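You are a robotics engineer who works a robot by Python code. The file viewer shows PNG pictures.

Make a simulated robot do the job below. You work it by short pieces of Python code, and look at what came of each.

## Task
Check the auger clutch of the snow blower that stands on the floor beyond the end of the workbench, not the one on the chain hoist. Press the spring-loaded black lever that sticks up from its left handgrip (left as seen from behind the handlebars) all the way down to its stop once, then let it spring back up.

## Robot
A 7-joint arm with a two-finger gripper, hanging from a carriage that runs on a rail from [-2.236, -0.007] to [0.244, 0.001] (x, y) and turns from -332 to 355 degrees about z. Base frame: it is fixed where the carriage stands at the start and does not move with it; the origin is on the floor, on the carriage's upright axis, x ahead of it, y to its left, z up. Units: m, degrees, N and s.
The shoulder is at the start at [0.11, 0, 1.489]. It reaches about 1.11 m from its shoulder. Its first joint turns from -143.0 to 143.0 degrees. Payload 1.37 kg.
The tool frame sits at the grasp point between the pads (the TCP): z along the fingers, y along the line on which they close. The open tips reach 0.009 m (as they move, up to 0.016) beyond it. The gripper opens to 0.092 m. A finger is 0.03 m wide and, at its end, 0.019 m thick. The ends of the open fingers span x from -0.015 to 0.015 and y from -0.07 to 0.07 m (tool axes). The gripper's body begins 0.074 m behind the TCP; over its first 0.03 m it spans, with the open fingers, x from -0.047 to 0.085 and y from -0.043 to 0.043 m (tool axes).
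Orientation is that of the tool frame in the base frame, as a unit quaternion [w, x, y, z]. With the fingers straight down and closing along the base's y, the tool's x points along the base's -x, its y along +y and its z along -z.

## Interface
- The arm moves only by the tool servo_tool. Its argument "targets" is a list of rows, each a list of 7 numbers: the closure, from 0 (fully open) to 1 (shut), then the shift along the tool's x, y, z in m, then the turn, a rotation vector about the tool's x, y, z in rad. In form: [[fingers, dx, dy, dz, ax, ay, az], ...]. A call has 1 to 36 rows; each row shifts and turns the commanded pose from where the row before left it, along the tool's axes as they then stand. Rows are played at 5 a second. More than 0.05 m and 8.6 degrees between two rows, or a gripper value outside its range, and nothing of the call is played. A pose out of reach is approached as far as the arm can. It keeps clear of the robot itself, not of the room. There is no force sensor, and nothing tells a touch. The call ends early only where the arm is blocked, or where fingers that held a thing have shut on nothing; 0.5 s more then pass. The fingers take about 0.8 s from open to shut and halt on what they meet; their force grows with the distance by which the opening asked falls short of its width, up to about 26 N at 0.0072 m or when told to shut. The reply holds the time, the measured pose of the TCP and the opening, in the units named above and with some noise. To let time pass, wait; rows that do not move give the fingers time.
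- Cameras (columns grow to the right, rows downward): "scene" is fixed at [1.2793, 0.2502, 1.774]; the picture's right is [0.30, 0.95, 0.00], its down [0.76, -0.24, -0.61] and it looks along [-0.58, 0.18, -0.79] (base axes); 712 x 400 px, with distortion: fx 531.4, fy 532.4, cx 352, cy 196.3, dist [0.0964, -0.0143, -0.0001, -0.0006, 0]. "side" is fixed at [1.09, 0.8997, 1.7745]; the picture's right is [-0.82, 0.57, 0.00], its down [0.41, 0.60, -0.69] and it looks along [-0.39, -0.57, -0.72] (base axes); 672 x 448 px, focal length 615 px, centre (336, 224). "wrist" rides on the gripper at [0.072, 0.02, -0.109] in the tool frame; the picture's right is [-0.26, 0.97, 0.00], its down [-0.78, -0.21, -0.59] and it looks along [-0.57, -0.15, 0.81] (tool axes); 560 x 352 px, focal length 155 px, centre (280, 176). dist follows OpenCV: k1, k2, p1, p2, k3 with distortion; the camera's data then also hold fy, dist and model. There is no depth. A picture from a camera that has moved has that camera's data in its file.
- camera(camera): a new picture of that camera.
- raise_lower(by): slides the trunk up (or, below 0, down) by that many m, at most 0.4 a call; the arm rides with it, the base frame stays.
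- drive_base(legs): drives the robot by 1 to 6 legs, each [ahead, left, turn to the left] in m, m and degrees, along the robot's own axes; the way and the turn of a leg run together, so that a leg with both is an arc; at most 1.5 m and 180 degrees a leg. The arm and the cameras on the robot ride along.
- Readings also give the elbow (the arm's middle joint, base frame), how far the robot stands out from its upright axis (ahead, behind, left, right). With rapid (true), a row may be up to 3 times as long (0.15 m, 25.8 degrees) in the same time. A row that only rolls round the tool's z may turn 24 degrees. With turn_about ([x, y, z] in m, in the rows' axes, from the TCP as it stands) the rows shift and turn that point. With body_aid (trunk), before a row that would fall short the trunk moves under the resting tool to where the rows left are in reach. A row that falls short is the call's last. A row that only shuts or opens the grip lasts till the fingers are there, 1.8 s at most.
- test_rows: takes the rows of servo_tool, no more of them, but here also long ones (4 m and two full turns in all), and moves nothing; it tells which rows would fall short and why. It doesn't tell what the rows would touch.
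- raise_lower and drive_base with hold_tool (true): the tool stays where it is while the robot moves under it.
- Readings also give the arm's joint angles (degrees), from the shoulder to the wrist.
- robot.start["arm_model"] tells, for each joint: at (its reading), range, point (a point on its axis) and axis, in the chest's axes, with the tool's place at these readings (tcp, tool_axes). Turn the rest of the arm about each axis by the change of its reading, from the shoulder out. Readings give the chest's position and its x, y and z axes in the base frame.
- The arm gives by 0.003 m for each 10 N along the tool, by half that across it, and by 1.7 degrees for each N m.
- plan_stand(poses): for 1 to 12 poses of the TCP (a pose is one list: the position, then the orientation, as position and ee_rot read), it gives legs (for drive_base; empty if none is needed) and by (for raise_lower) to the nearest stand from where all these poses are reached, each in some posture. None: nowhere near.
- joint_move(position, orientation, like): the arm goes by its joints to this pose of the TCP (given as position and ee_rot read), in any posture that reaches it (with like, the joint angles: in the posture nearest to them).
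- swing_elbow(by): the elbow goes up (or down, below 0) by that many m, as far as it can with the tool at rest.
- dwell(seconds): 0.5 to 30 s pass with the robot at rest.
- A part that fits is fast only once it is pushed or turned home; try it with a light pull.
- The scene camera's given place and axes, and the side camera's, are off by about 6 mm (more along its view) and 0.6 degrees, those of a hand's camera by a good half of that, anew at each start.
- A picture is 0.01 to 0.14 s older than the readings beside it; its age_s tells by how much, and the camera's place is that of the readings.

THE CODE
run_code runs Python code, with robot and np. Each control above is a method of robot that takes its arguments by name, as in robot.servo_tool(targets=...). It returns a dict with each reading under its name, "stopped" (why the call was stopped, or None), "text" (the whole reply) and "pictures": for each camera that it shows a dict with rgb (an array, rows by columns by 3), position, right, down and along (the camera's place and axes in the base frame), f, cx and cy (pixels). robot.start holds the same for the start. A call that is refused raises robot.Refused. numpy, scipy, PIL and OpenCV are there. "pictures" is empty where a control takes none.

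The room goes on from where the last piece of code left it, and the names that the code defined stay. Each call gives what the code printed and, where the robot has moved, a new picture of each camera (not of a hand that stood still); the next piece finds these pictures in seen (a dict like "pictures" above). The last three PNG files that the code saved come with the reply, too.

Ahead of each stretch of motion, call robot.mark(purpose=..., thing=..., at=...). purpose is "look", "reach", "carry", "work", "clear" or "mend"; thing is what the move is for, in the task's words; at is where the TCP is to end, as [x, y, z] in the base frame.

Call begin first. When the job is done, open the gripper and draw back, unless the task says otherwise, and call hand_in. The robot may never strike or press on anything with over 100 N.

Request:
begin()

```text
The code runs in /workdir/runs/start0.
time_s: 0.0
position: [0.3636, 0.5561, 1.0006]
ee_rot: [0.001, 0.001, 1.0, 0.0]
finger_gap: 0.0922
joint angles: [-19.4, 17.2, -36.0, 11.9, -41.3, -39.0, 65.2]
elbow: [0.2723, 0.35, 1.2238]
trunk travel left (down, up): [-0.321, 0.26]
robot x, y, heading: [0.0004, -0.0015, 0.1]
stands out: [0.426, 0.14, 0.628, 0.1]
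chest position: [-0.0007, 0.0006, 1.4041]
chest axes: [[1.0, 0.0, 0.0], [0.0, 1.0, 0.0], [0.0, 0.0, 1.0]]
at 0 s; pictures: scene, wrist, side
```

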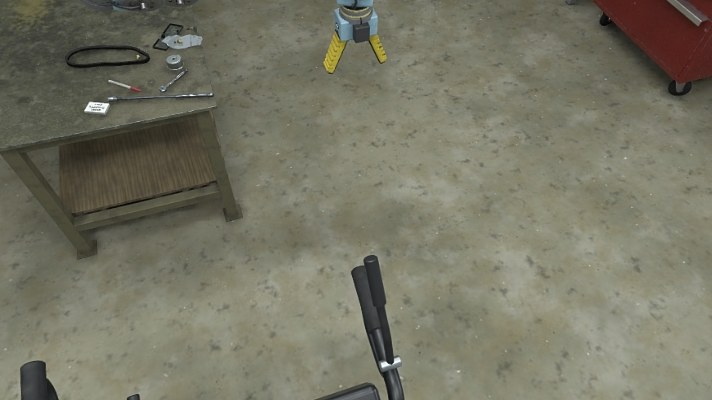

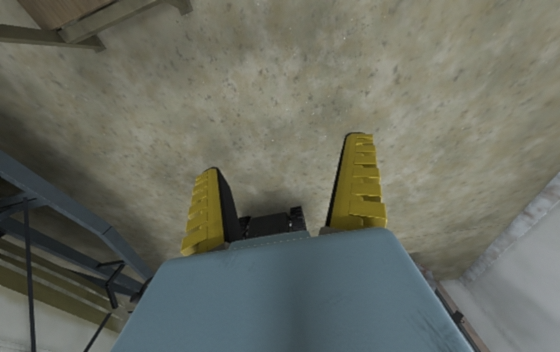

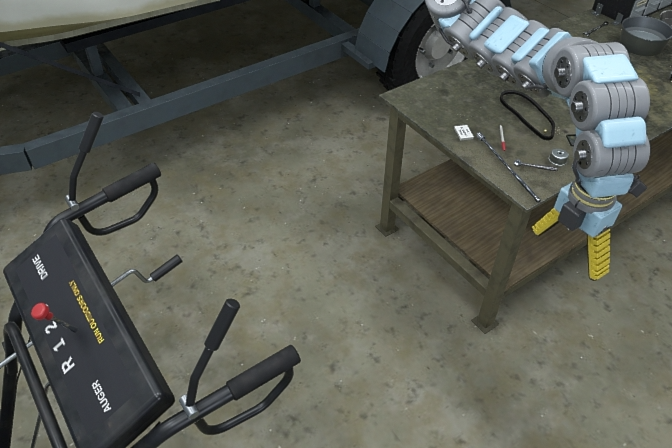

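```python
from PIL import Image
import cv2
S=robot.start
print({k:v for k,v in S.items() if k not in('pictures',)})
P=S['pictures']
for k,v in P.items():
    print(k,{a:b for a,b in v.items() if a!='rgb'})
    Image.fromarray(v['rgb']).save(f'{k}0.png')
def crop(im,box,s,name):
    I=Image.fromarray(im).crop(box); I=I.resize((I.width*s,I.height*s),Image.BICUBIC); I.save(name)
crop(P['scene']['rgb'],(300,240,460,400),6,'a.png')
crop(P['side']['rgb'],(150,280,320,448),6,'b.png')
crop(P['side']['rgb'],(0,0,672,448),2,'c.png')
```

```text
{'stopped': None, 'text': 'time_s: 0.0\nposition: [0.3636, 0.5561, 1.0006]\nee_rot: [0.001, 0.001, 1.0, 0.0]\nfinger_gap: 0.0922\njoint angles: [-19.4, 17.2, -36.0, 11.9, -41.3, -39.0, 65.2]\nelbow: [0.2723, 0.35, 1.2238]\ntrunk travel left (down, up): [-0.321, 0.26]\nrobot x, y, heading: [0.0004, -0.0015, 0.1]\nstands out: [0.426, 0.14, 0.628, 0.1]\nchest position: [-0.0007, 0.0006, 1.4041]\nchest axes: [[1.0, 0.0, 0.0], [0.0, 1.0, 0.0], [0.0, 0.0, 1.0]]', 'time_s': 0.0, 'position': [0.3636, 0.5561, 1.0006], 'ee_rot': [0.001, 0.001, 1.0, 0.0], 'finger_gap': 0.0922, 'joint angles': [-19.4, 17.2, -36.0, 11.9, -41.3, -39.0, 65.2], 'elbow': [0.2723, 0.35, 1.2238], 'trunk travel left (down, up)': [-0.321, 0.26], 'robot x, y, heading': [0.0004, -0.0015, 0.1], 'stands out': [0.426, 0.14, 0.628, 0.1], 'chest position': [-0.0007, 0.0006, 1.4041], 'chest axes': [[1.0, 0.0, 0.0], [0.0, 1.0, 0.0], [0.0, 0.0, 1.0]], 'arm_model': {'at': [-19.37, 17.24, -35.98, 11.93, -41.34, -38.96, 65.23], 'range': [[-141.0, 141.0], [-24.0, 37.0], [-36.0, 36.0], [-17.0, 37.0], [-164.0, 164.0], [-39.0, 39.0], [-172.0, 172.0]], 'point': [[0.11, 0.0, 0.085], [0.1655, 0.0195, -0.1213], [0.2435, 0.0894, -0.1977], [0.2694, 0.3531, -0.1822], [0.295, 0.4083, -0.1514], [0.3638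, 0.557, -0.1912], [0.3638, 0.557, -0.2512]], 'axis': [[0.0, 0.0, -1.0], [0.9952, -2.8301, 0.0], [-1.1691, -0.4111, -1.5698], [3.2272, -0.1781, -2.3566], [0.3746, 0.8097, 0.4517], [2.7227, -1.2597, 0.0003], [0.0, -0.0003, -1.0]], 'slides': [False, False, False, False, False, False, False], 'tcp': [0.3638, 0.5569, -0.4042], 'tool_axes': [[-1.0, 0.001, 0.0], [0.001, 1.0, -0.0003], [0.0, -0.0003, -1.0]]}}
scene {'position': array([1.2793, 0.2502, 1.774 ]), 'right': array([0.3011, 0.9536, 0.    ]), 'down': array([ 0.7562, -0.2388, -0.6092]), 'along': array([-0.5809,  0.1834, -0.793 ]), 'f': 531.4, 'cx': 352.0, 'cy': 196.3, 'fy': 532.4, 'dist': array([ 0.0964, -0.0143, -0.0001, -0.0006,  0.    ]), 'model': 'radial', 'age_s': 0.09}
wrist {'position': array([0.2916, 0.5763, 1.1097]), 'right': array([ 2.642e-01,  9.645e-01, -3.000e-04]), 'down': array([ 0.7801, -0.2134,  0.5881]), 'along': array([ 0.5671, -0.1556, -0.8088]), 'f': 155.1, 'cx': 280.0, 'cy': 176.0, 'age_s': 0.041}
side {'position': array([1.09  , 0.8997, 1.7745]), 'right': array([-0.8247,  0.5656,  0.    ]), 'down': array([ 0.4086,  0.5958, -0.6914]), 'along': array([-0.391 , -0.5702, -0.7225]), 'f': 615.4, 'cx': 336.0, 'cy': 224.0, 'age_s': 0.047}
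at 0 s; pictures: a.png, b.png, c.png
```

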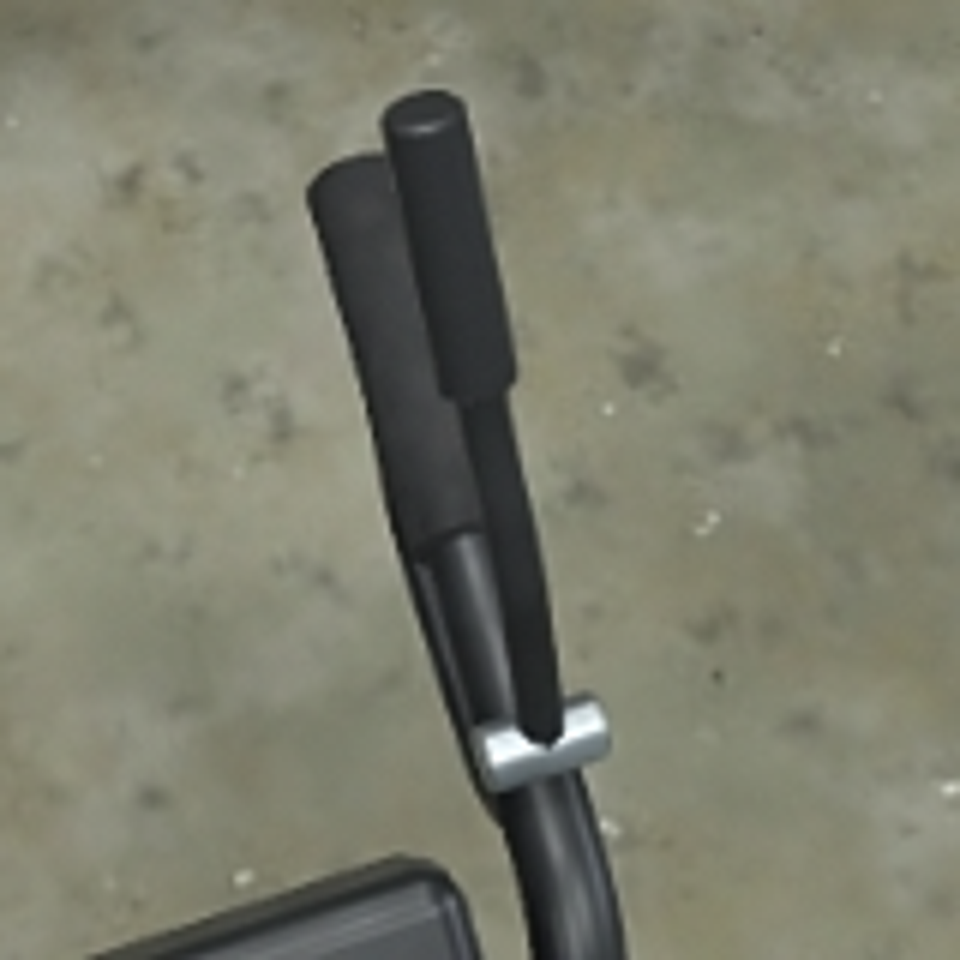

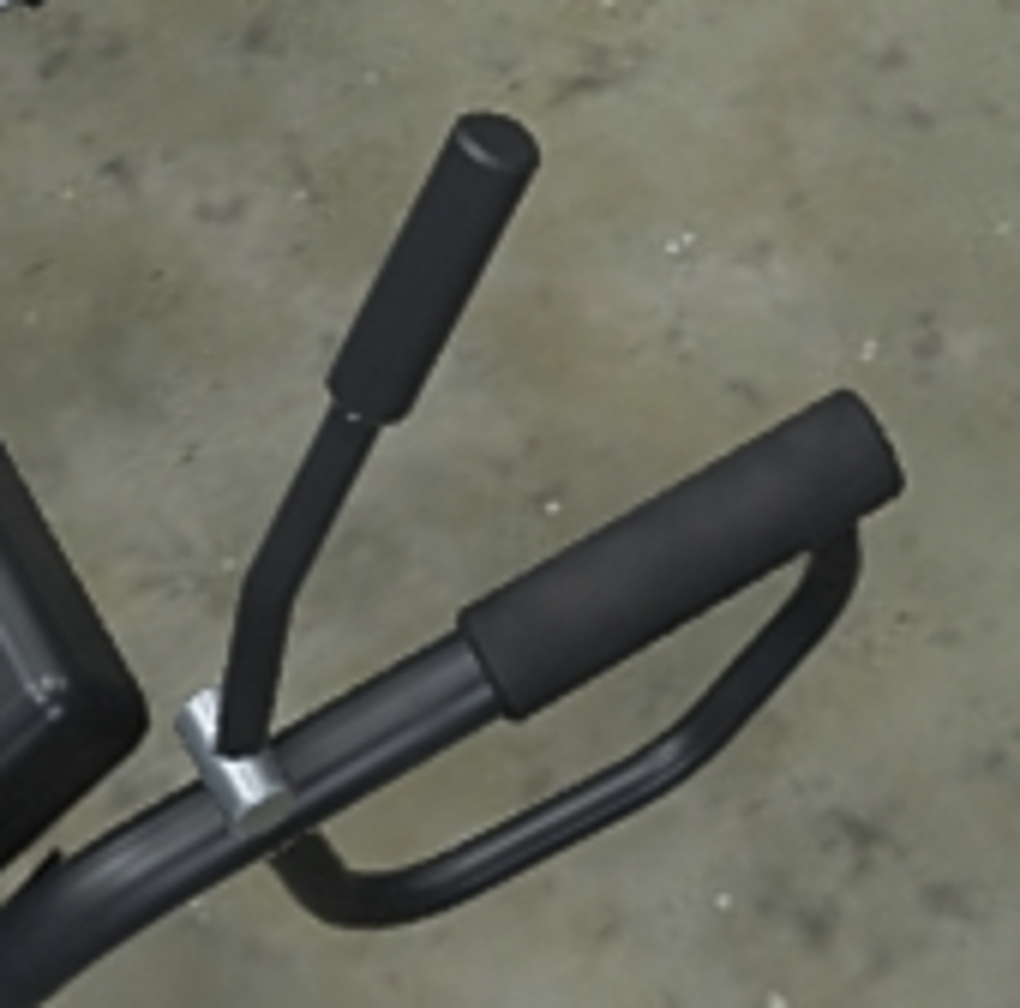

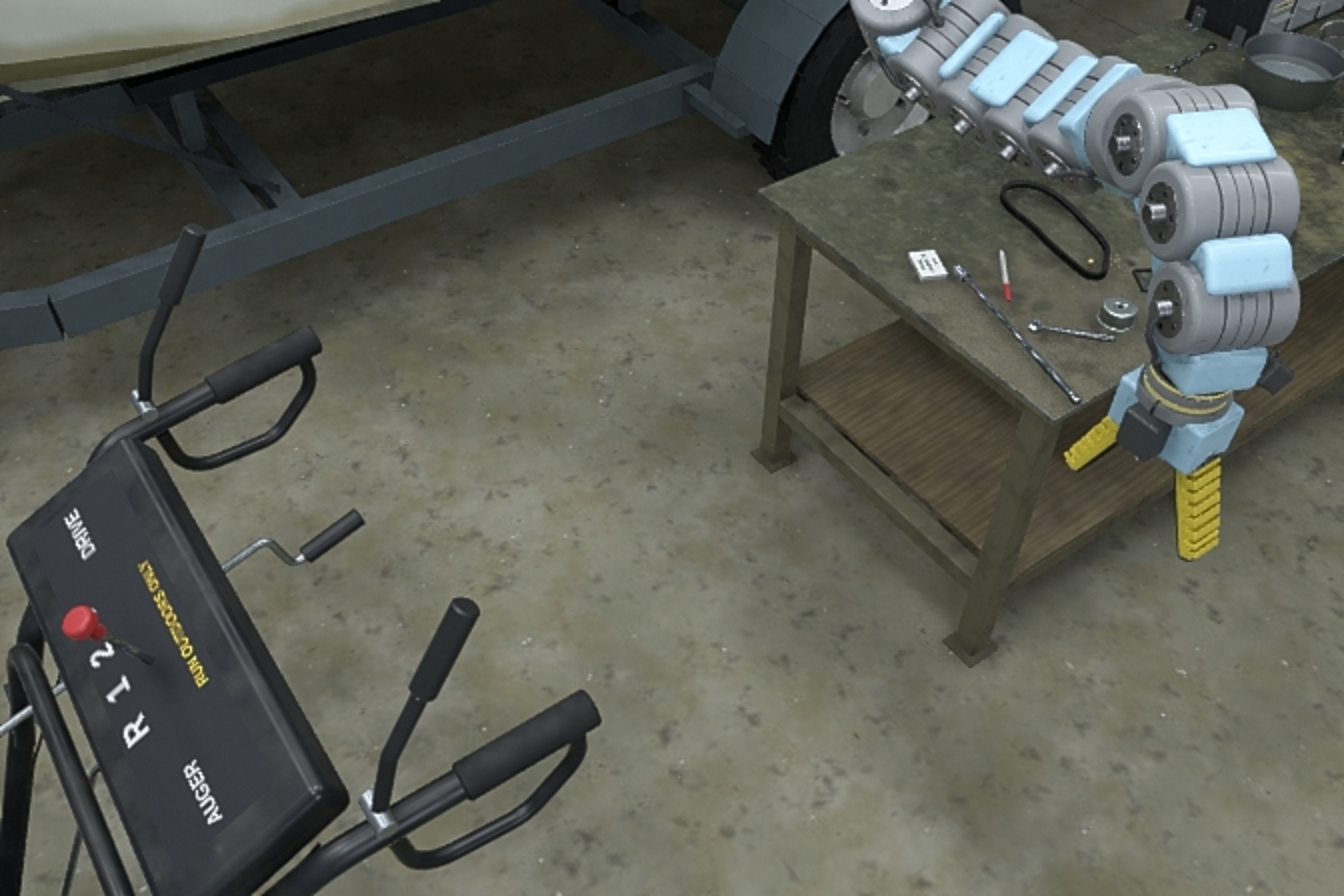

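```python
def ray(c,uv):
    u,v=uv
    if 'dist' in c:
        K=np.array([[c['f'],0,c['cx']],[0,c['fy'],c['cy']],[0,0,1]])
        x,y=cv2.undistortPoints(np.array([[[u,v]]],float),K,np.array(c['dist']))[0,0]
    else: x,y=(u-c['cx'])/c['f'],(v-c['cy'])/c['f']
    d=x*c['right']+y*c['down']+c['along']; return np.array(c['position']),d/np.linalg.norm(d)
def proj(c,p):
    q=np.array(p)-c['position']; x,y,z=q@c['right'],q@c['down'],q@c['along']
    if 'dist' in c:
        K=np.array([[c['f'],0,c['cx']],[0,c['fy'],c['cy']],[0,0,1]])
        return cv2.projectPoints(np.array([[x,y,z]]),np.zeros(3),np.zeros(3),K,np.array(c['dist']))[0][0,0]
    return np.array([c['cx']+c['f']*x/z,c['cy']+c['f']*y/z])
def tri(rs):
    A=0;b=0
    for o,d in rs:
        M=np.eye(3)-np.outer(d,d);A=A+M;b=b+M@o
    p=np.linalg.solve(A,b)
    return p,[round(float(np.linalg.norm(np.cross(p-o,d))),4) for o,d in rs]
sc=lambda x,y:(300+x/6-.5,240+y/6-.5)
sd=lambda x,y:(150+x/6-.5,280+y/6-.5)
pts={'tip':((423,112),(497,142)),'sleeve':((479,385),(367,397)),'pivot':((545,742),(235,762)),'gripend':((357,182),(872,440)),'gripstart':((447,545),(490,662)),'bend':((527,590),(270,590)),
'pivL':((603,724),(263,812)),'pivR':((487,760),(203,712))}
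W={}
for k,(a,b) in pts.items():
    p,e=tri([ray(P['scene'],sc(*a)),ray(P['side'],sd(*b))]);W[k]=p;print(k,p.round(4),e)
crop(P['scene']['rgb'],(300,0,420,90),8,'a.png')
crop(P['side']['rgb'],(510,160,660,300),7,'b.png')
for y in(-.046,.046,-.065,.065):
    p=np.array(S['position'])+[0,y,-0.009]
    print(y,(proj(P['scene'],p)+.5-[300,0])*8,(proj(P['side'],p)+.5-[510,160])*7)
```

```text
tip [0.9121 0.4001 1.0952] [0.0113, 0.0113]
sleeve [0.9558 0.4024 1.031 ] [0.0117, 0.0117]
pivot [1.011  0.4076 0.9221] [0.0133, 0.0133]
gripend [0.8289 0.413  0.9129] [0.0126, 0.0126]
gripstart [0.9415 0.4047 0.8972] [0.0136, 0.0136]
bend [0.991  0.4055 0.9811] [0.0118, 0.0118]
pivL [1.0112 0.4241 0.9225] [0.0132, 0.0132]
pivR [1.0116 0.3911 0.9232] [0.0136, 0.0136]
-0.046 [320.58868707 582.94507114] [307.57102716 501.20222633]
0.046 [630.19551683 518.58601592] [605.80020317 735.40164532]
-0.065 [255.59521593 596.32192238] [249.58084052 455.66252361]
0.065 [693.15788235 505.37003195] [671.25627619 786.80430979]
at 0 s; pictures: a.png, b.png
```

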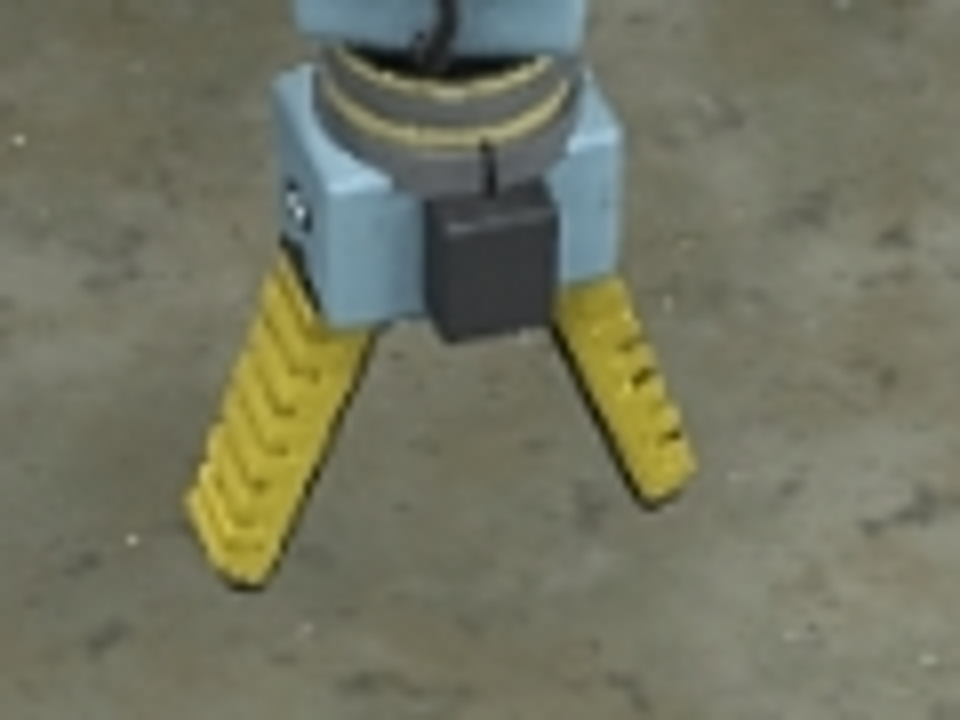

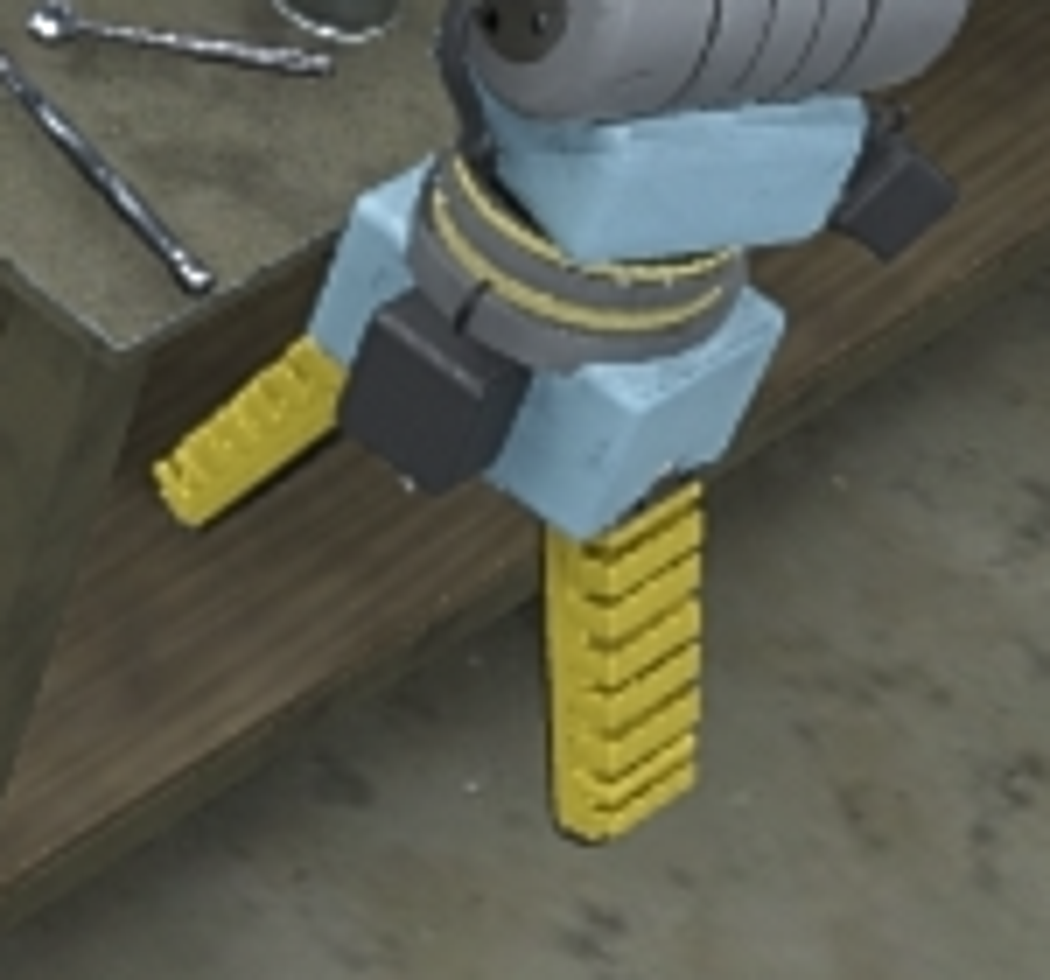

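```python
def avg(cam,n=6):
    ims=[];c=None
    for i in range(n):
        c=robot.camera(camera=cam)['pictures'][cam]; ims.append(c['rgb'].astype(float))
    c=dict(c);c['rgb']=np.mean(ims,0).round().astype(np.uint8);return c
A0={k:avg(k) for k in('scene','side','wrist')}
def projN(c,p):
    q=p-c['position']; x,y,z=q@c['right'],q@c['down'],q@c['along']
    x=x/z;y=y/z
    if 'dist' in c:
        k1,k2,p1,p2,k3=c['dist'];r2=x*x+y*y;g=1+k1*r2+k2*r2*r2
        x,y=x*g+2*p1*x*y+p2*(r2+2*x*x),y*g+p1*(r2+2*y*y)+2*p2*x*y
        return np.stack([c['cx']+c['f']*x,c['cy']+c['fy']*y],-1)
    return np.stack([c['cx']+c['f']*x,c['cy']+c['f']*y],-1)
res=0.004
gx=np.arange(-1.2,1.6,res);gy=np.arange(-1.2,1.6,res)
G=np.stack([*np.meshgrid(gx,gy),np.zeros((len(gy),len(gx)))],-1)
def warp(c):
    m=projN(c,G).astype(np.float32)
    return cv2.remap(c['rgb'],m[...,0],m[...,1],cv2.INTER_CUBIC)
Wp={k:warp(v) for k,v in A0.items()}
Image.fromarray(np.hstack([Wp[k] for k in Wp])).save('a.png')
crop(A0['scene']['rgb'],(0,0,260,280),4,'b.png')
crop(A0['side']['rgb'],(360,60,620,340),4,'c.png')
```

```text
at 0 s; pictures: b.png, c.png
```

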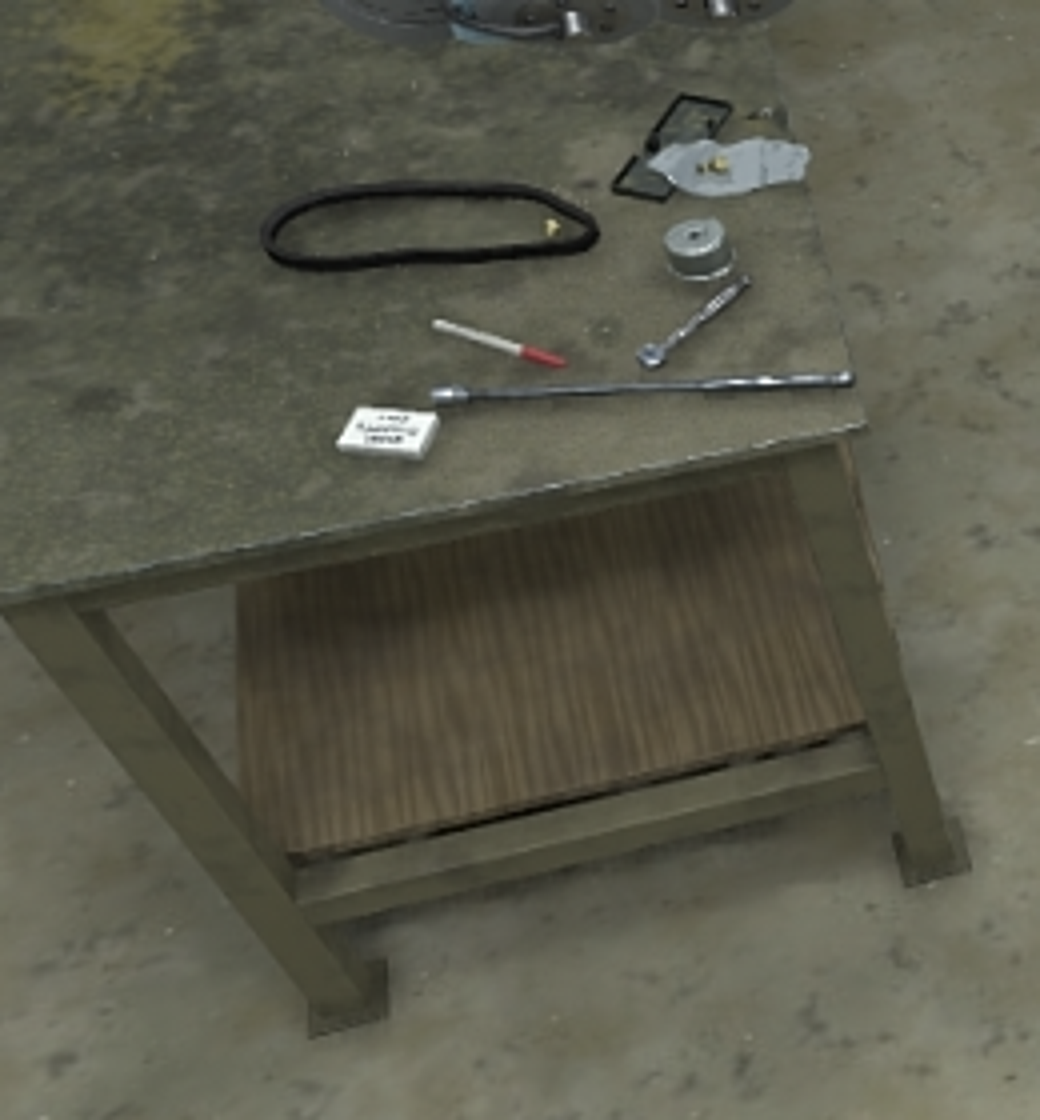

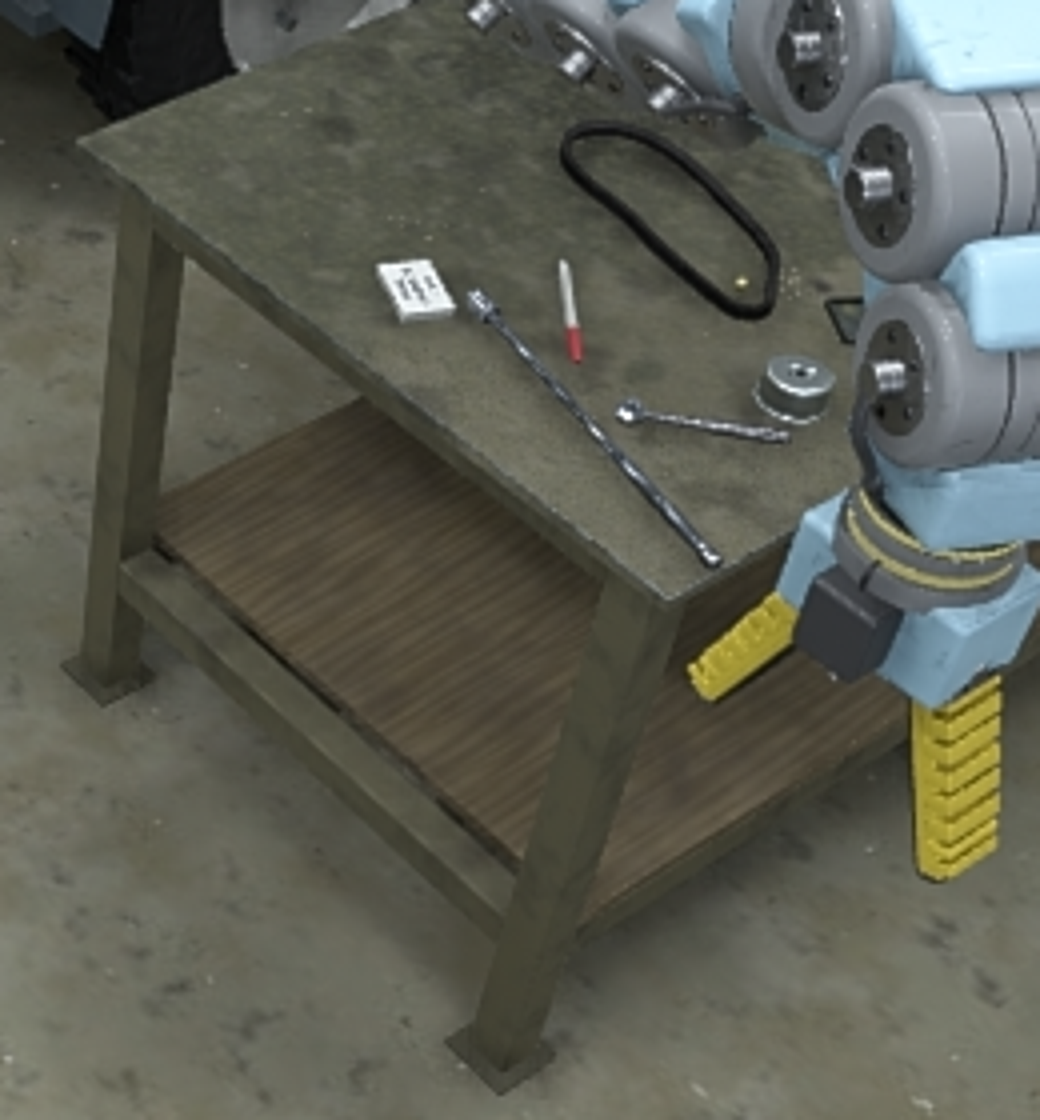

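```python
def hp(im):
    g=cv2.cvtColor(im,cv2.COLOR_RGB2GRAY).astype(np.float32)
    return cv2.GaussianBlur(g,(0,0),1.0)-cv2.GaussianBlur(g,(0,0),6)
H={k:hp(v) for k,v in Wp.items()}
def match(a,b,h=20,s=22,th=0.65):
    out=[]
    for i in range(h+s,len(gy)-h-s,20):
        for j in range(h+s,len(gx)-h-s,20):
            pa=Wp[a][i-h:i+h+1,j-h:j+h+1]
            if pa.max(-1).min()<45: continue
            T=H[a][i-h:i+h+1,j-h:j+h+1]
            R=cv2.matchTemplate(H[b][i-h-s:i+h+s+1,j-h-s:j+h+s+1],T,cv2.TM_CCOEFF_NORMED)
            _,mx,_,(u,v)=cv2.minMaxLoc(R)
            if mx<th or min(u,v)<1 or max(u,v)>2*s-1: continue
            du=(R[v,u-1]-R[v,u+1])/(2*(R[v,u-1]-2*R[v,u]+R[v,u+1]));dv=(R[v-1,u]-R[v+1,u])/(2*(R[v-1,u]-2*R[v,u]+R[v+1,u]))
            p=np.array([gx[j],gy[i],0]);q=p+np.array([u+du-s,v+dv-s,0])*res
            out.append((projN(A0[a],p),projN(A0[b],q),p,q-p,mx))
    return out
M1=match('scene','side');M2=match('scene','wrist',th=.55);M3=match('side','wrist',th=.55)
for M in(M1,M2,M3):
    print(len(M))
    for m in M[::max(1,len(M)//12)]:print(m[2].round(2),m[3].round(3),round(m[4],2))
Image.fromarray(np.hstack([Wp[k] for k in Wp])).resize((1500,500)).save('a.png')
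```

```text
122
[-0.07 -0.55  0.  ] [0.059 0.014 0.   ] 0.77
[ 0.25 -0.39  0.  ] [0.052 0.011 0.   ] 0.97
[ 0.09 -0.23  0.  ] [0.055 0.012 0.   ] 0.97
[ 0.33 -0.15  0.  ] [0.051 0.009 0.   ] 0.96
[0.01 0.01 0.  ] [0.055 0.01  0.   ] 0.95
[0.33 0.09 0.  ] [0.05  0.008 0.   ] 0.97
[-0.47  0.25  0.  ] [0.07  0.008 0.   ] 0.72
[-0.31  0.33  0.  ] [0.063 0.008 0.   ] 0.97
[-0.39  0.41  0.  ] [0.065 0.008 0.   ] 0.97
[-0.47  0.49  0.  ] [0.069 0.005 0.   ] 0.72
[-0.31  0.57  0.  ] [0.063 0.006 0.   ] 0.95
[-0.55  0.73  0.  ] [-0.084  0.052  0.   ] 0.82
[-0.39  0.97  0.  ] [-0.076 -0.06   0.   ] 1.0
182
[-0.47 -0.55  0.  ] [-0.016 -0.004  0.   ] 1.0
[ 0.17 -0.39  0.  ] [0.019 0.014 0.   ] 0.93
[ 0.09 -0.23  0.  ] [0.02  0.013 0.   ] 0.94
[ 0.09 -0.07  0.  ] [0.021 0.012 0.   ] 0.95
[0.25 0.09 0.  ] [0.019 0.01  0.   ] 0.97
[0.25 0.25 0.  ] [0.02 0.01 0.  ] 0.95
[-0.15  0.41  0.  ] [-0.084 -0.014  0.   ] 0.88
[-0.07  0.65  0.  ] [-0.08   0.048  0.   ] 1.0
[0.65 0.81 0.  ] [0.018 0.008 0.   ] 0.97
[0.49 0.97 0.  ] [0.019 0.009 0.   ] 0.98
[0.57 1.13 0.  ] [0.019 0.009 0.   ] 0.97
[0.33 1.29 0.  ] [0.025 0.009 0.   ] 0.62
[0.81 1.37 0.  ] [0.019 0.01  0.   ] 0.94
166
[-0.39 -1.03  0.  ] [ 0.032 -0.04   0.   ] 1.0
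[ 0.17 -0.95  0.  ] [-0.035  0.002  0.   ] 0.93
[ 0.49 -0.87  0.  ] [-0.035  0.005  0.   ] 0.9
[ 0.65 -0.79  0.  ] [-0.034  0.005  0.   ] 0.87
[-0.47 -0.63  0.  ] [-0.016 -0.047  0.   ] 1.0
[ 0.33 -0.55  0.  ] [-0.034  0.003  0.   ] 0.9
[ 0.41 -0.47  0.  ] [-0.033  0.003  0.   ] 0.93
[ 0.25 -0.31  0.  ] [-0.034  0.001  0.   ] 0.91
[ 0.57 -0.23  0.  ] [-0.032  0.003  0.   ] 0.8
[ 0.09 -0.07  0.  ] [-0.035  0.002  0.   ] 0.92
[-0.31  0.09  0.  ] [-0.008  0.004  0.   ] 1.0
[0.33 0.17 0.  ] [-0.032  0.002  0.   ] 0.95
[0.17 0.33 0.  ] [-0.032  0.003  0.   ] 0.97
at 0 s; pictures: a.png
```

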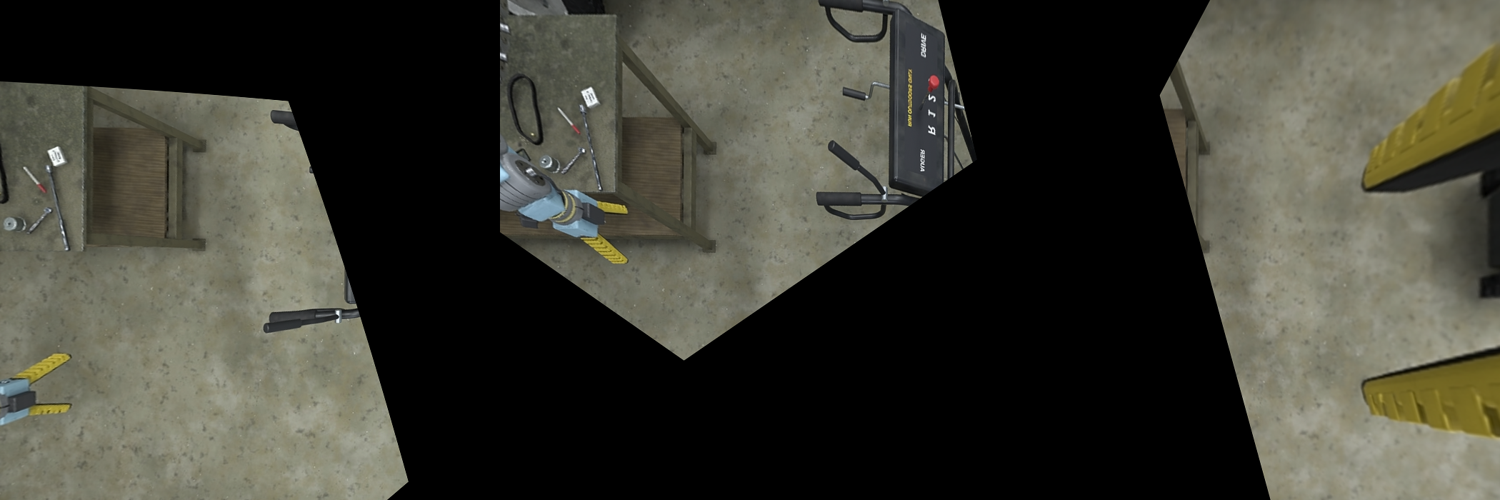

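```python
from scipy.optimize import least_squares
from scipy.spatial.transform import Rotation as Rot
def adj(c,x):
    R=Rot.from_rotvec(x[3:6]).as_matrix();d=dict(c)
    d['position']=np.array(c['position'])+x[:3]
    for k in('right','down','along'):d[k]=R@np.array(c[k])
    return d
def rays(c,uv):
    uv=np.array(uv,float).reshape(-1,2)
    if 'dist' in c:
        K=np.array([[c['f'],0,c['cx']],[0,c['fy'],c['cy']],[0,0,1]])
        xy=cv2.undistortPoints(uv[:,None],K,np.array(c['dist']))[:,0]
    else: xy=(uv-[c['cx'],c['cy']])/c['f']
    d=xy[:,:1]*c['right']+xy[:,1:]*c['down']+c['along'];return d/np.linalg.norm(d,axis=1)[:,None]
def filt(M,c,t):
    M=[m for m in M if .85<m[4]<.995 and np.linalg.norm(m[3][:2]-c)<t]
    return np.array([m[0] for m in M]),np.array([m[1] for m in M])
F=[('scene','side',*filt(M1,[.058,.01],.016)),('scene','wrist',*filt(M2,[.02,.01],.01)),('side','wrist',*filt(M3,[-.034,.003],.01))]
print([len(f[2]) for f in F])
b4=lambda x,y:(x/4-.5,y/4-.5);c4=lambda x,y:(360+x/4-.5,60+y/4-.5)
pp=[(sc(*pts[k][0]),sd(*pts[k][1])) for k in('tip','pivot')]+[(b4(551,227),c4(741,282)),(b4(695,236),c4(799,372)),(b4(866,426),c4(667,601)),(b4(521,351),c4(572,328))]
names=['scene','side','wrist']
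def resid(x):
    C={k:adj(A0[k],x[6*i:6*i+6]) for i,k in enumerate(names)}
    r=[]
    for a,b,ua,ub in F:
        d=rays(C[a],ua);o=C[a]['position'];p=o+d*(-o[2]/d[:,2:3])
        r.append(((projN(C[b],p)-ub)/0.4).ravel())
    for a,b in pp:
        p,_=tri([ray(C['scene'],a),ray(C['side'],b)])
        r.append((projN(C['scene'],p)-a)/.5);r.append((projN(C['side'],p)-b)/.5)
    for i,s in enumerate((1,1,.6)):
        r.append(x[6*i:6*i+3]/(.005*s));r.append(x[6*i+3:6*i+6]/(np.radians(.5)*s))
    return np.concatenate(r)
sol=least_squares(resid,np.zeros(18),loss='soft_l1',f_scale=2,x_scale=.005)
X=sol.x;print(np.c_[X.reshape(3,6)[:,:3]*1000,np.degrees(X.reshape(3,6)[:,3:])].round(2),np.std(sol.fun))
C={k:adj(A0[k],X[6*i:6*i+6]) for i,k in enumerate(names)}
for k,(a,b) in pts.items():
    p,e=tri([ray(C['scene'],sc(*a)),ray(C['side'],sd(*b))]);W[k]=p;print(k,p.round(4),e)
for y in(-.046,.046,-.065,.065):
  for xx in (.015,-.015):
    p=np.array(S['position'])+[xx,y,-0.009]
    print(xx,y,((proj(C['scene'],p)+.5-[300,0])*8).round(),((proj(C['side'],p)+.5-[510,160])*7).round())
for a,b in (((252,588),(192,527)),((655,508),(592,840))):
    print(tri([ray(C['scene'],(300+a[0]/8-.5,a[1]/8-.5)),ray(C['side'],(510+b[0]/7-.5,160+b[1]/7-.5))]))
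```

```text
[87, 124, 112]
[[ 1.32  0.49  4.7   0.23 -0.6  -0.17]
 [-9.33 -2.94 -1.21  0.15  0.48 -0.16]
 [ 2.1   0.85 -0.1  -0.01 -0.08  0.06]] 0.21831728754601384
tip [0.9055 0.4036 1.0906] [0.0001, 0.0001]
sleeve [0.9496 0.4056 1.0257] [0.0004, 0.0004]
pivot [1.0053 0.4105 0.9153] [0.0002, 0.0002]
gripend [0.8221 0.4167 0.9069] [0.0004, 0.0004]
gripstart [0.9353 0.4079 0.8902] [0.0001, 0.0001]
bend [0.9851 0.4085 0.9753] [0.001, 0.001]
pivL [1.0056 0.4272 0.9161] [0.0003, 0.0003]
pivR [1.0058 0.3937 0.9161] [0.0002, 0.0002]
0.015 -0.046 [304. 587.] [211. 562.]
-0.015 -0.046 [273. 519.] [294. 512.]
0.015 0.046 [615. 523.] [507. 802.]
-0.015 0.046 [580. 457.] [591. 747.]
0.015 -0.065 [238. 601.] [153. 516.]
-0.015 -0.065 [208. 532.] [236. 467.]
0.015 0.065 [678. 510.] [572. 854.]
-0.015 0.065 [643. 444.] [656. 798.]
(array([0.37028954, 0.4973771 , 0.98781471]), [0.0001, 0.0001])
(array([0.36589822, 0.61865763, 0.9840932 ]), [0.001, 0.001])
at 0 s; pictures: none, as the robot has not moved
```

```python
def cyl_overlay(c,cyls,box,s,name,extra=()):
    I=np.array(Image.fromarray(c['rgb']).crop(box).resize(((box[2]-box[0])*s,(box[3]-box[1])*s),Image.BICUBIC))
    I=(255*(I/255.)**.7).astype(np.uint8)
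    T=lambda p:((projN(c,np.array(p))+.5-box[:2])*s)
    for a,b,r in cyls:
        d=(b-a)/np.linalg.norm(b-a);n=np.cross(d,a-c['position']);n/=np.linalg.norm(n);m=np.cross(d,n)
        for sg in(1,-1):cv2.line(I,tuple(T(a+sg*r*n).round().astype(int).tolist()),tuple(T(b+sg*r*n).round().astype(int).tolist()),(255,0,0),1)
        t=np.linspace(0,2*np.pi,40)[:,None]
        for e in(a,b):cv2.polylines(I,[T(e+r*(np.cos(t)*n+np.sin(t)*m)).round().astype(np.int32)],True,(255,0,0),1)
    for p in extra: cv2.circle(I,tuple(T(p).round().astype(int).tolist()),3,(0,255,255),-1)
    Image.fromarray(I).save(name)
cy=[(W['sleeve'],W['tip'],.0115),(W['gripstart'],W['gripend'],.017)]
cyl_overlay(C['scene'],cy,(300,240,460,400),6,'a.png',[W['pivot']])
cyl_overlay(C['side'],cy,(150,280,320,448),6,'b.png',[W['pivot']])
# right-hand side, on same heights
for nm,uv,z in(('pivot',(72,201),W['pivot'][2]),('tip',(97,115),W['tip'][2]),('gripend',(157,169.5),W['gripend'][2])):
    o,d=ray(C['side'],uv);print(nm,(o+d*(z-o[2])/d[2]).round(4))
q=[0,0,1,0]
poses=[[.97,.405,1.13]+q,[.95,.405,1.085]+q,[.89,.405,1.03]+q,[.845,.405,.95]+q]
print(robot.plan_stand(poses=poses))
```

```text
pivot [ 1.006  -0.1266  0.9153]
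tip [ 0.9096 -0.1176  1.0906]
gripend [ 0.8252 -0.1312  0.9069]
{'stopped': None, 'text': 'legs: [[0.2409, 0.0008, 0.0], [0.0, 0.0, 15.0]]\nby: 0.0', 'legs': [[0.2409, 0.0008, 0.0], [0.0, 0.0, 15.0]], 'by': 0.0, 'pictures': {}}
at 0 s; pictures: scene, wrist, side, a.png, b.png
```

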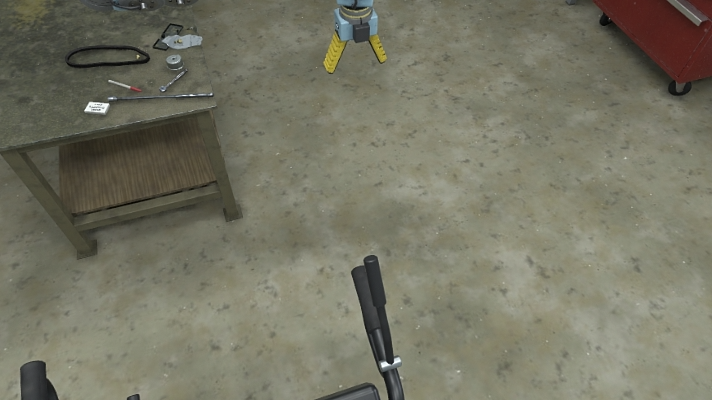

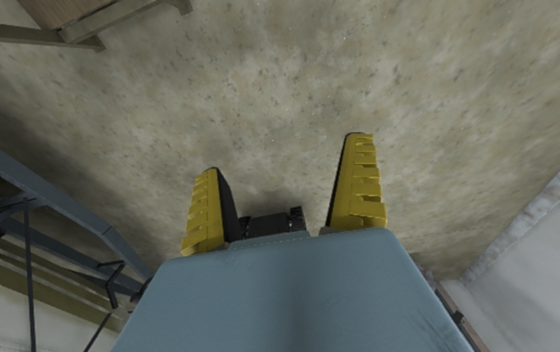

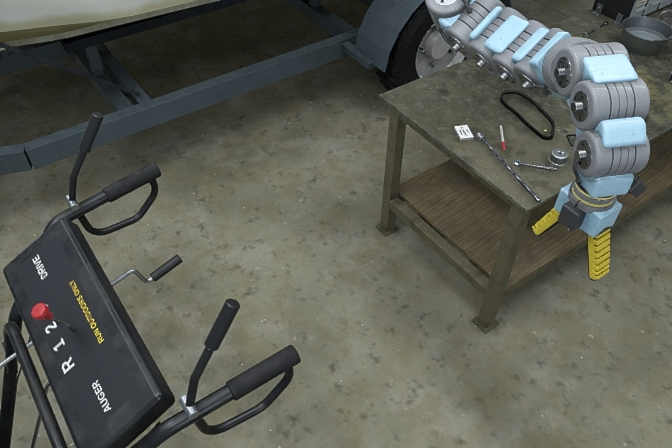

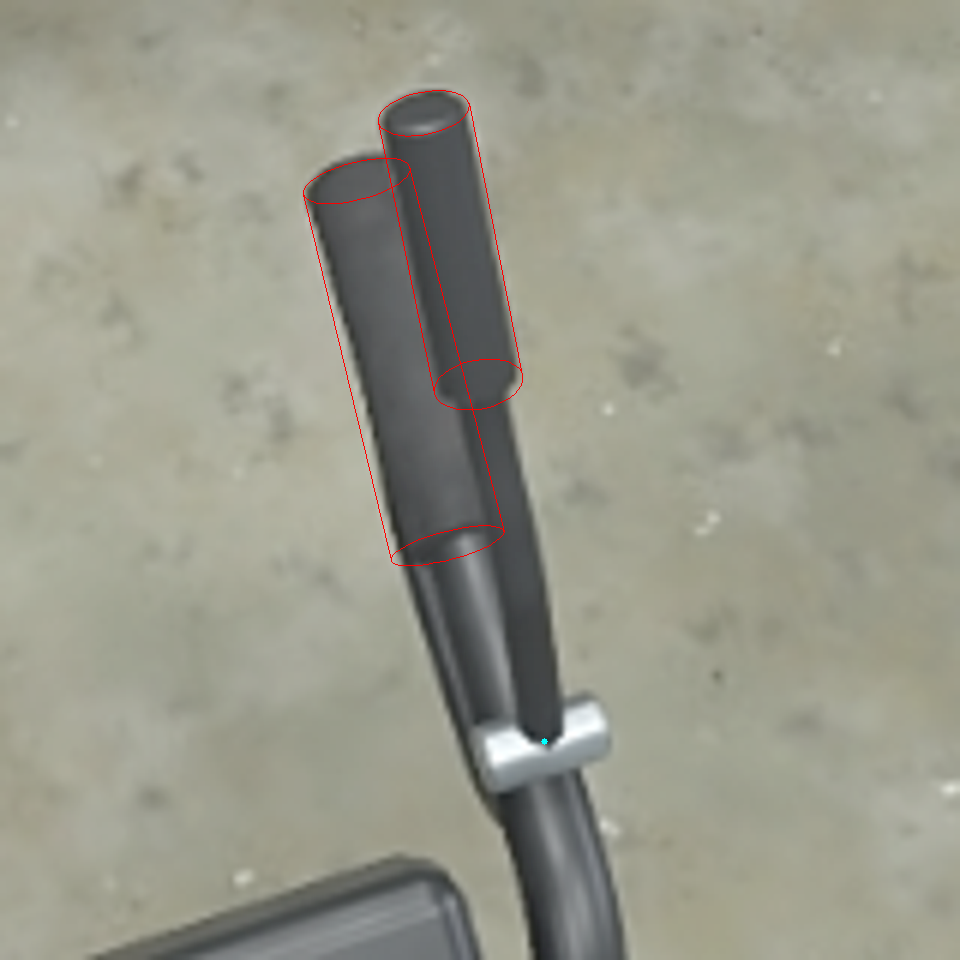

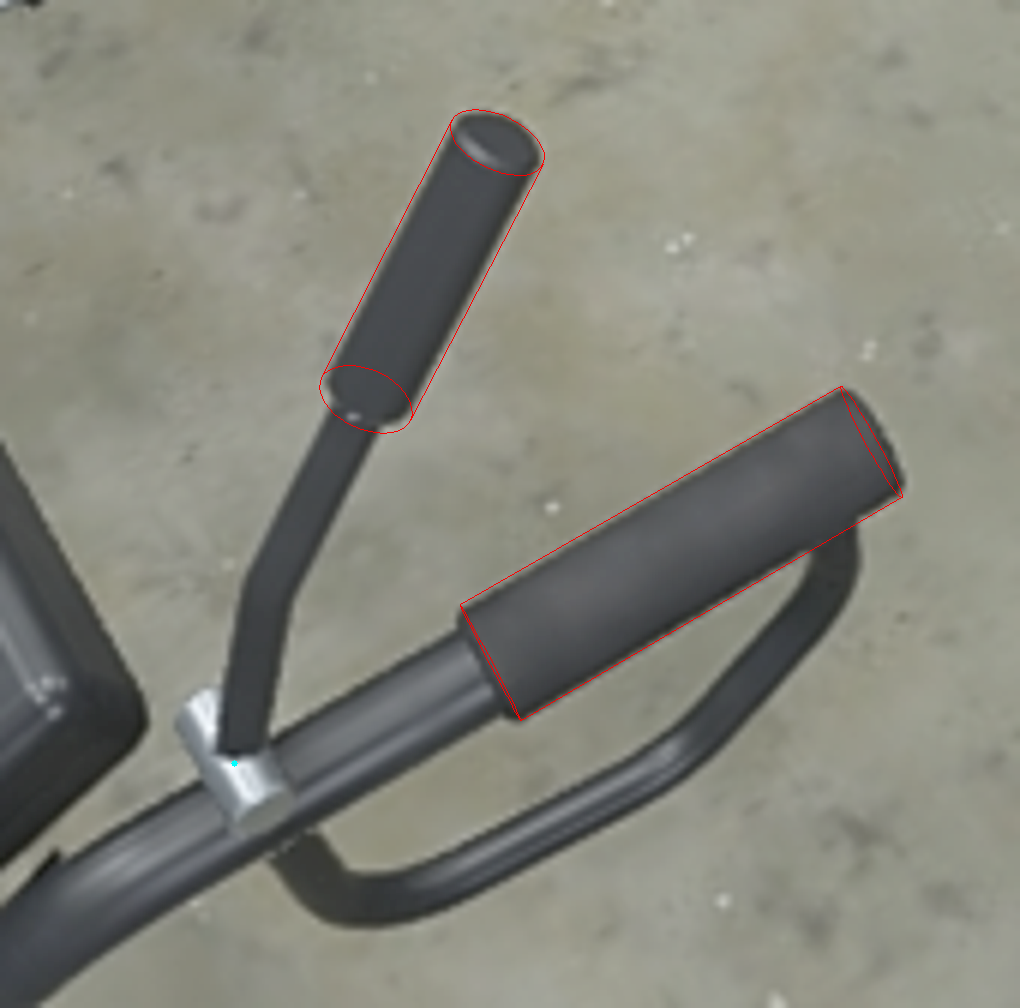

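```python
def Rq(q): return Rot.from_quat([q[1],q[2],q[3],q[0]])
R0=Rq([0,0,1,0])
def mkrows(p,R,path):
    rows=[];p=np.array(p,float)
    for g,p2,R2 in path:
        rows.append([float(g),*R.inv().apply(np.array(p2)-p).tolist(),*(R.inv()*R2).as_rotvec().tolist()]);p=np.array(p2,float);R=R2
    return rows
p0=np.array(S['position']);Rs=Rq(S['ee_rot'])
sh=np.array([.241,0,0])
for tgt in([.93,.405,1.12],[.95,.405,1.10],[.97,.405,1.12],[1.0,.405,1.12],[.85,.405,.94]):
    r=robot.test_rows(targets=mkrows(p0,Rs,[(1,np.array(tgt)-sh,R0)]))
    print(tgt,r['text'])
for xx in(.93,.94,.95,.96):
    print(xx,robot.plan_stand(poses=[[xx,.405,1.11]+q,[.89,.405,1.03]+q,[.835,.405,.94]+q])['text'])
```

```text
[0.93, 0.405, 1.12] would fall short: row 1 (row 1: joint 3, 6 at its end (1 is at the shoulder); short by 0.33 m and 0.0 degrees; another posture of the arm reaches the last pose; with body_aid the robot looks for a place from which the rows are in reach)
[0.95, 0.405, 1.1] every row is in reach
[0.97, 0.405, 1.12] would fall short: row 1 (row 1: the arm can't take that pose from this posture; short by 0.018 m and 0.0 degrees; no clear posture reaches the last pose from here; it does with the tool turned by [15.0, 0.0, 0.0] degrees about the base axes; with body_aid the robot looks for a place from which the rows are in reach)
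[1.0, 0.405, 1.12] would fall short: row 1 (row 1: the arm can't take that pose from this posture; short by 0.062 m and 0.0 degrees; no clear posture reaches the last pose from here; it does with the tool turned by [11.0, -11.0, 0.0] degrees about the base axes; with body_aid the robot looks for a place from which the rows are in reach)
[0.85, 0.405, 0.94] every row is in reach
0.93 legs: [[0.2409, 0.0008, 0.0]]
by: -0.1
0.94 legs: [[0.2409, 0.0008, 0.0]]
by: -0.1
0.95 legs: [[0.2409, 0.0008, 0.0]]
by: 0.0
0.96 legs: [[0.2409, 0.0008, 0.0]]
by: 0.0
at 0 s; pictures: scene, wrist, side
```

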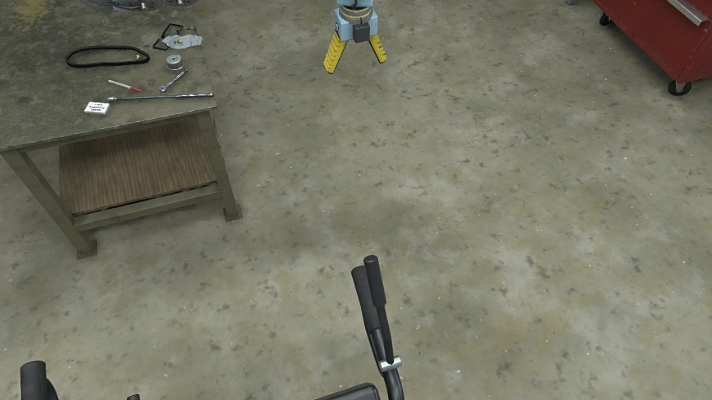

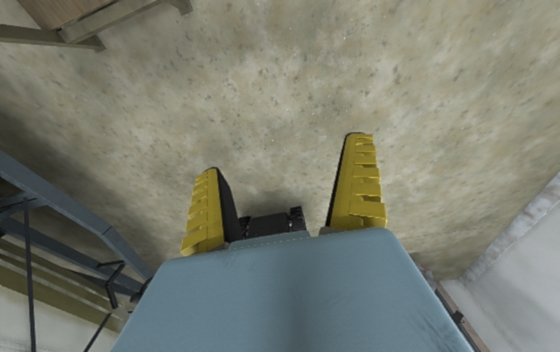

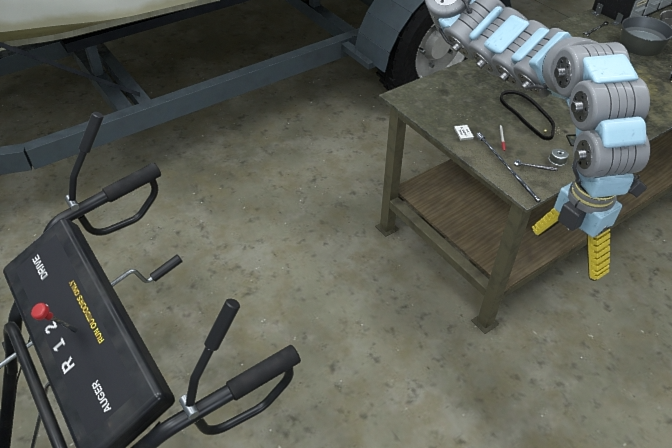

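```python
import time
t0=time.time()
piv=W['pivot'].copy()
u=(W['tip']-W['sleeve']);u/=np.linalg.norm(u)
n=np.array([u[2],0,-u[0]]);n/=np.linalg.norm(n)
cpt=W['tip']-0.025*u+0.0105*n
def arc(th,off=np.array([.013,0,.014])):
    return piv+Rot.from_rotvec([0,-np.radians(th),0]).apply(cpt-piv)+off
print(cpt,[arc(t).round(3) for t in(0,20,40,55)])
for dz in(-.1,-.05,0,.05,.1,.14,.2):
    s=np.array([.241,0,dz]);out=[]
    for xx in(.95,.97,.99,1.01):
        path=[(1,np.array(p)-s,R0) for p in [[.88,.42,1.14],[xx,.405,1.11]]+[arc(t) for t in range(0,61,10)]]
        r=robot.test_rows(targets=mkrows(p0,Rs,path));out.append(r['text'][:130])
    print(dz,*out,sep='\n   ')
print(time.time()-t0)
```

```text
[0.92824849 0.404228   1.0758648 ] [array([0.941, 0.404, 1.09 ]), array([0.891, 0.404, 1.054]), array([0.856, 0.404, 1.003]), array([0.843, 0.404, 0.958])]
-0.1
   would fall short: row 1, 2 (row 1: joint 3, 6 at its end (1 is at the shoulder); short by 0.373 m and 0.0 degrees; another posture
   would fall short: row 1, 2 (row 1: joint 3, 6 at its end (1 is at the shoulder); short by 0.373 m and 0.0 degrees; another posture
   would fall short: row 1, 2, 3 (row 1: joint 3, 6 at its end (1 is at the shoulder); short by 0.373 m and 0.0 degrees; another post
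   would fall short: row 1, 2, 3 (row 1: joint 3, 6 at its end (1 is at the shoulder); short by 0.373 m and 0.0 degrees; another post
-0.05
   would fall short: row 1 (row 1: joint 3, 6 at its end (1 is at the shoulder); short by 0.339 m and 0.0 degrees; another posture of
   would fall short: row 1, 2 (row 1: joint 3, 6 at its end (1 is at the shoulder); short by 0.339 m and 0.0 degrees; another posture
   would fall short: row 1, 2, 3 (row 1: joint 3, 6 at its end (1 is at the shoulder); short by 0.339 m and 0.0 degrees; another post
   would fall short: row 1, 2, 3 (row 1: joint 3, 6 at its end (1 is at the shoulder); short by 0.339 m and 0.0 degrees; another post
0
   would fall short: row 1 (row 1: joint 3, 6 at its end (1 is at the shoulder); short by 0.314 m and 0.0 degrees; another posture of
   would fall short: row 1, 2 (row 1: joint 3, 6 at its end (1 is at the shoulder); short by 0.314 m and 0.0 degrees; another posture
   would fall short: row 1, 2, 3 (row 1: joint 3, 6 at its end (1 is at the shoulder); short by 0.314 m and 0.0 degrees; another post
   would fall short: row 1, 2, 3 (row 1: joint 3, 6 at its end (1 is at the shoulder); short by 0.314 m and 0.0 degrees; another post
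0.05
   would fall short: row 1 (row 1: joint 3, 6 at its end (1 is at the shoulder); short by 0.274 m and 0.0 degrees; another posture of
   would fall short: row 1, 2 (row 1: joint 3, 6 at its end (1 is at the shoulder); short by 0.274 m and 0.0 degrees; another posture
   would fall short: row 1, 2, 3 (row 1: joint 3, 6 at its end (1 is at the shoulder); short by 0.274 m and 0.0 degrees; another post
   would fall short: row 1, 2, 3 (row 1: joint 3, 6 at its end (1 is at the shoulder); short by 0.274 m and 0.0 degrees; another post
0.1
   every row is in reach
   would fall short: row 2 (row 2: the arm can't take that pose from this posture; short by 0.02 m and 0.0 degrees; another posture o
   would fall short: row 2, 3 (row 2: the arm can't take that pose from this posture; short by 0.042 m and 0.0 degrees; another postu
   would fall short: row 2, 3 (row 2: the arm can't take that pose from this posture; short by 0.063 m and 0.0 degrees; another postu
0.14
   would fall short: row 2 (row 2: the arm can't take that pose from this posture; short by 0.008 m and 0.0 degrees; another posture 
   would fall short: row 2 (row 2: the arm can't take that pose from this posture; short by 0.029 m and 0.0 degrees; another posture 
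   would fall short: row 2, 3 (row 2: the arm can't take that pose from this posture; short by 0.049 m and 0.0 degrees; another postu
   would fall short: row 2, 3 (row 2: the arm can't take that pose from this posture; short by 0.069 m and 0.0 degrees; another postu
0.2
   would fall short: row 2, 3 (row 2: the arm can't take that pose from this posture; short by 0.026 m and 0.0 degrees; the last pose
   would fall short: row 2, 3 (row 2: the arm can't take that pose from this posture; short by 0.046 m and 0.0 degrees; the last pose
   would fall short: row 2, 3 (row 2: the arm can't take that pose from this posture; short by 0.066 m and 0.0 degrees; the last pose
   would fall short: row 2, 3 (row 2: the arm can't take that pose from this posture; short by 0.088 m and 0.0 degrees; the last pose
8.245795011520386
at 0 s; pictures: scene, wrist, side
```

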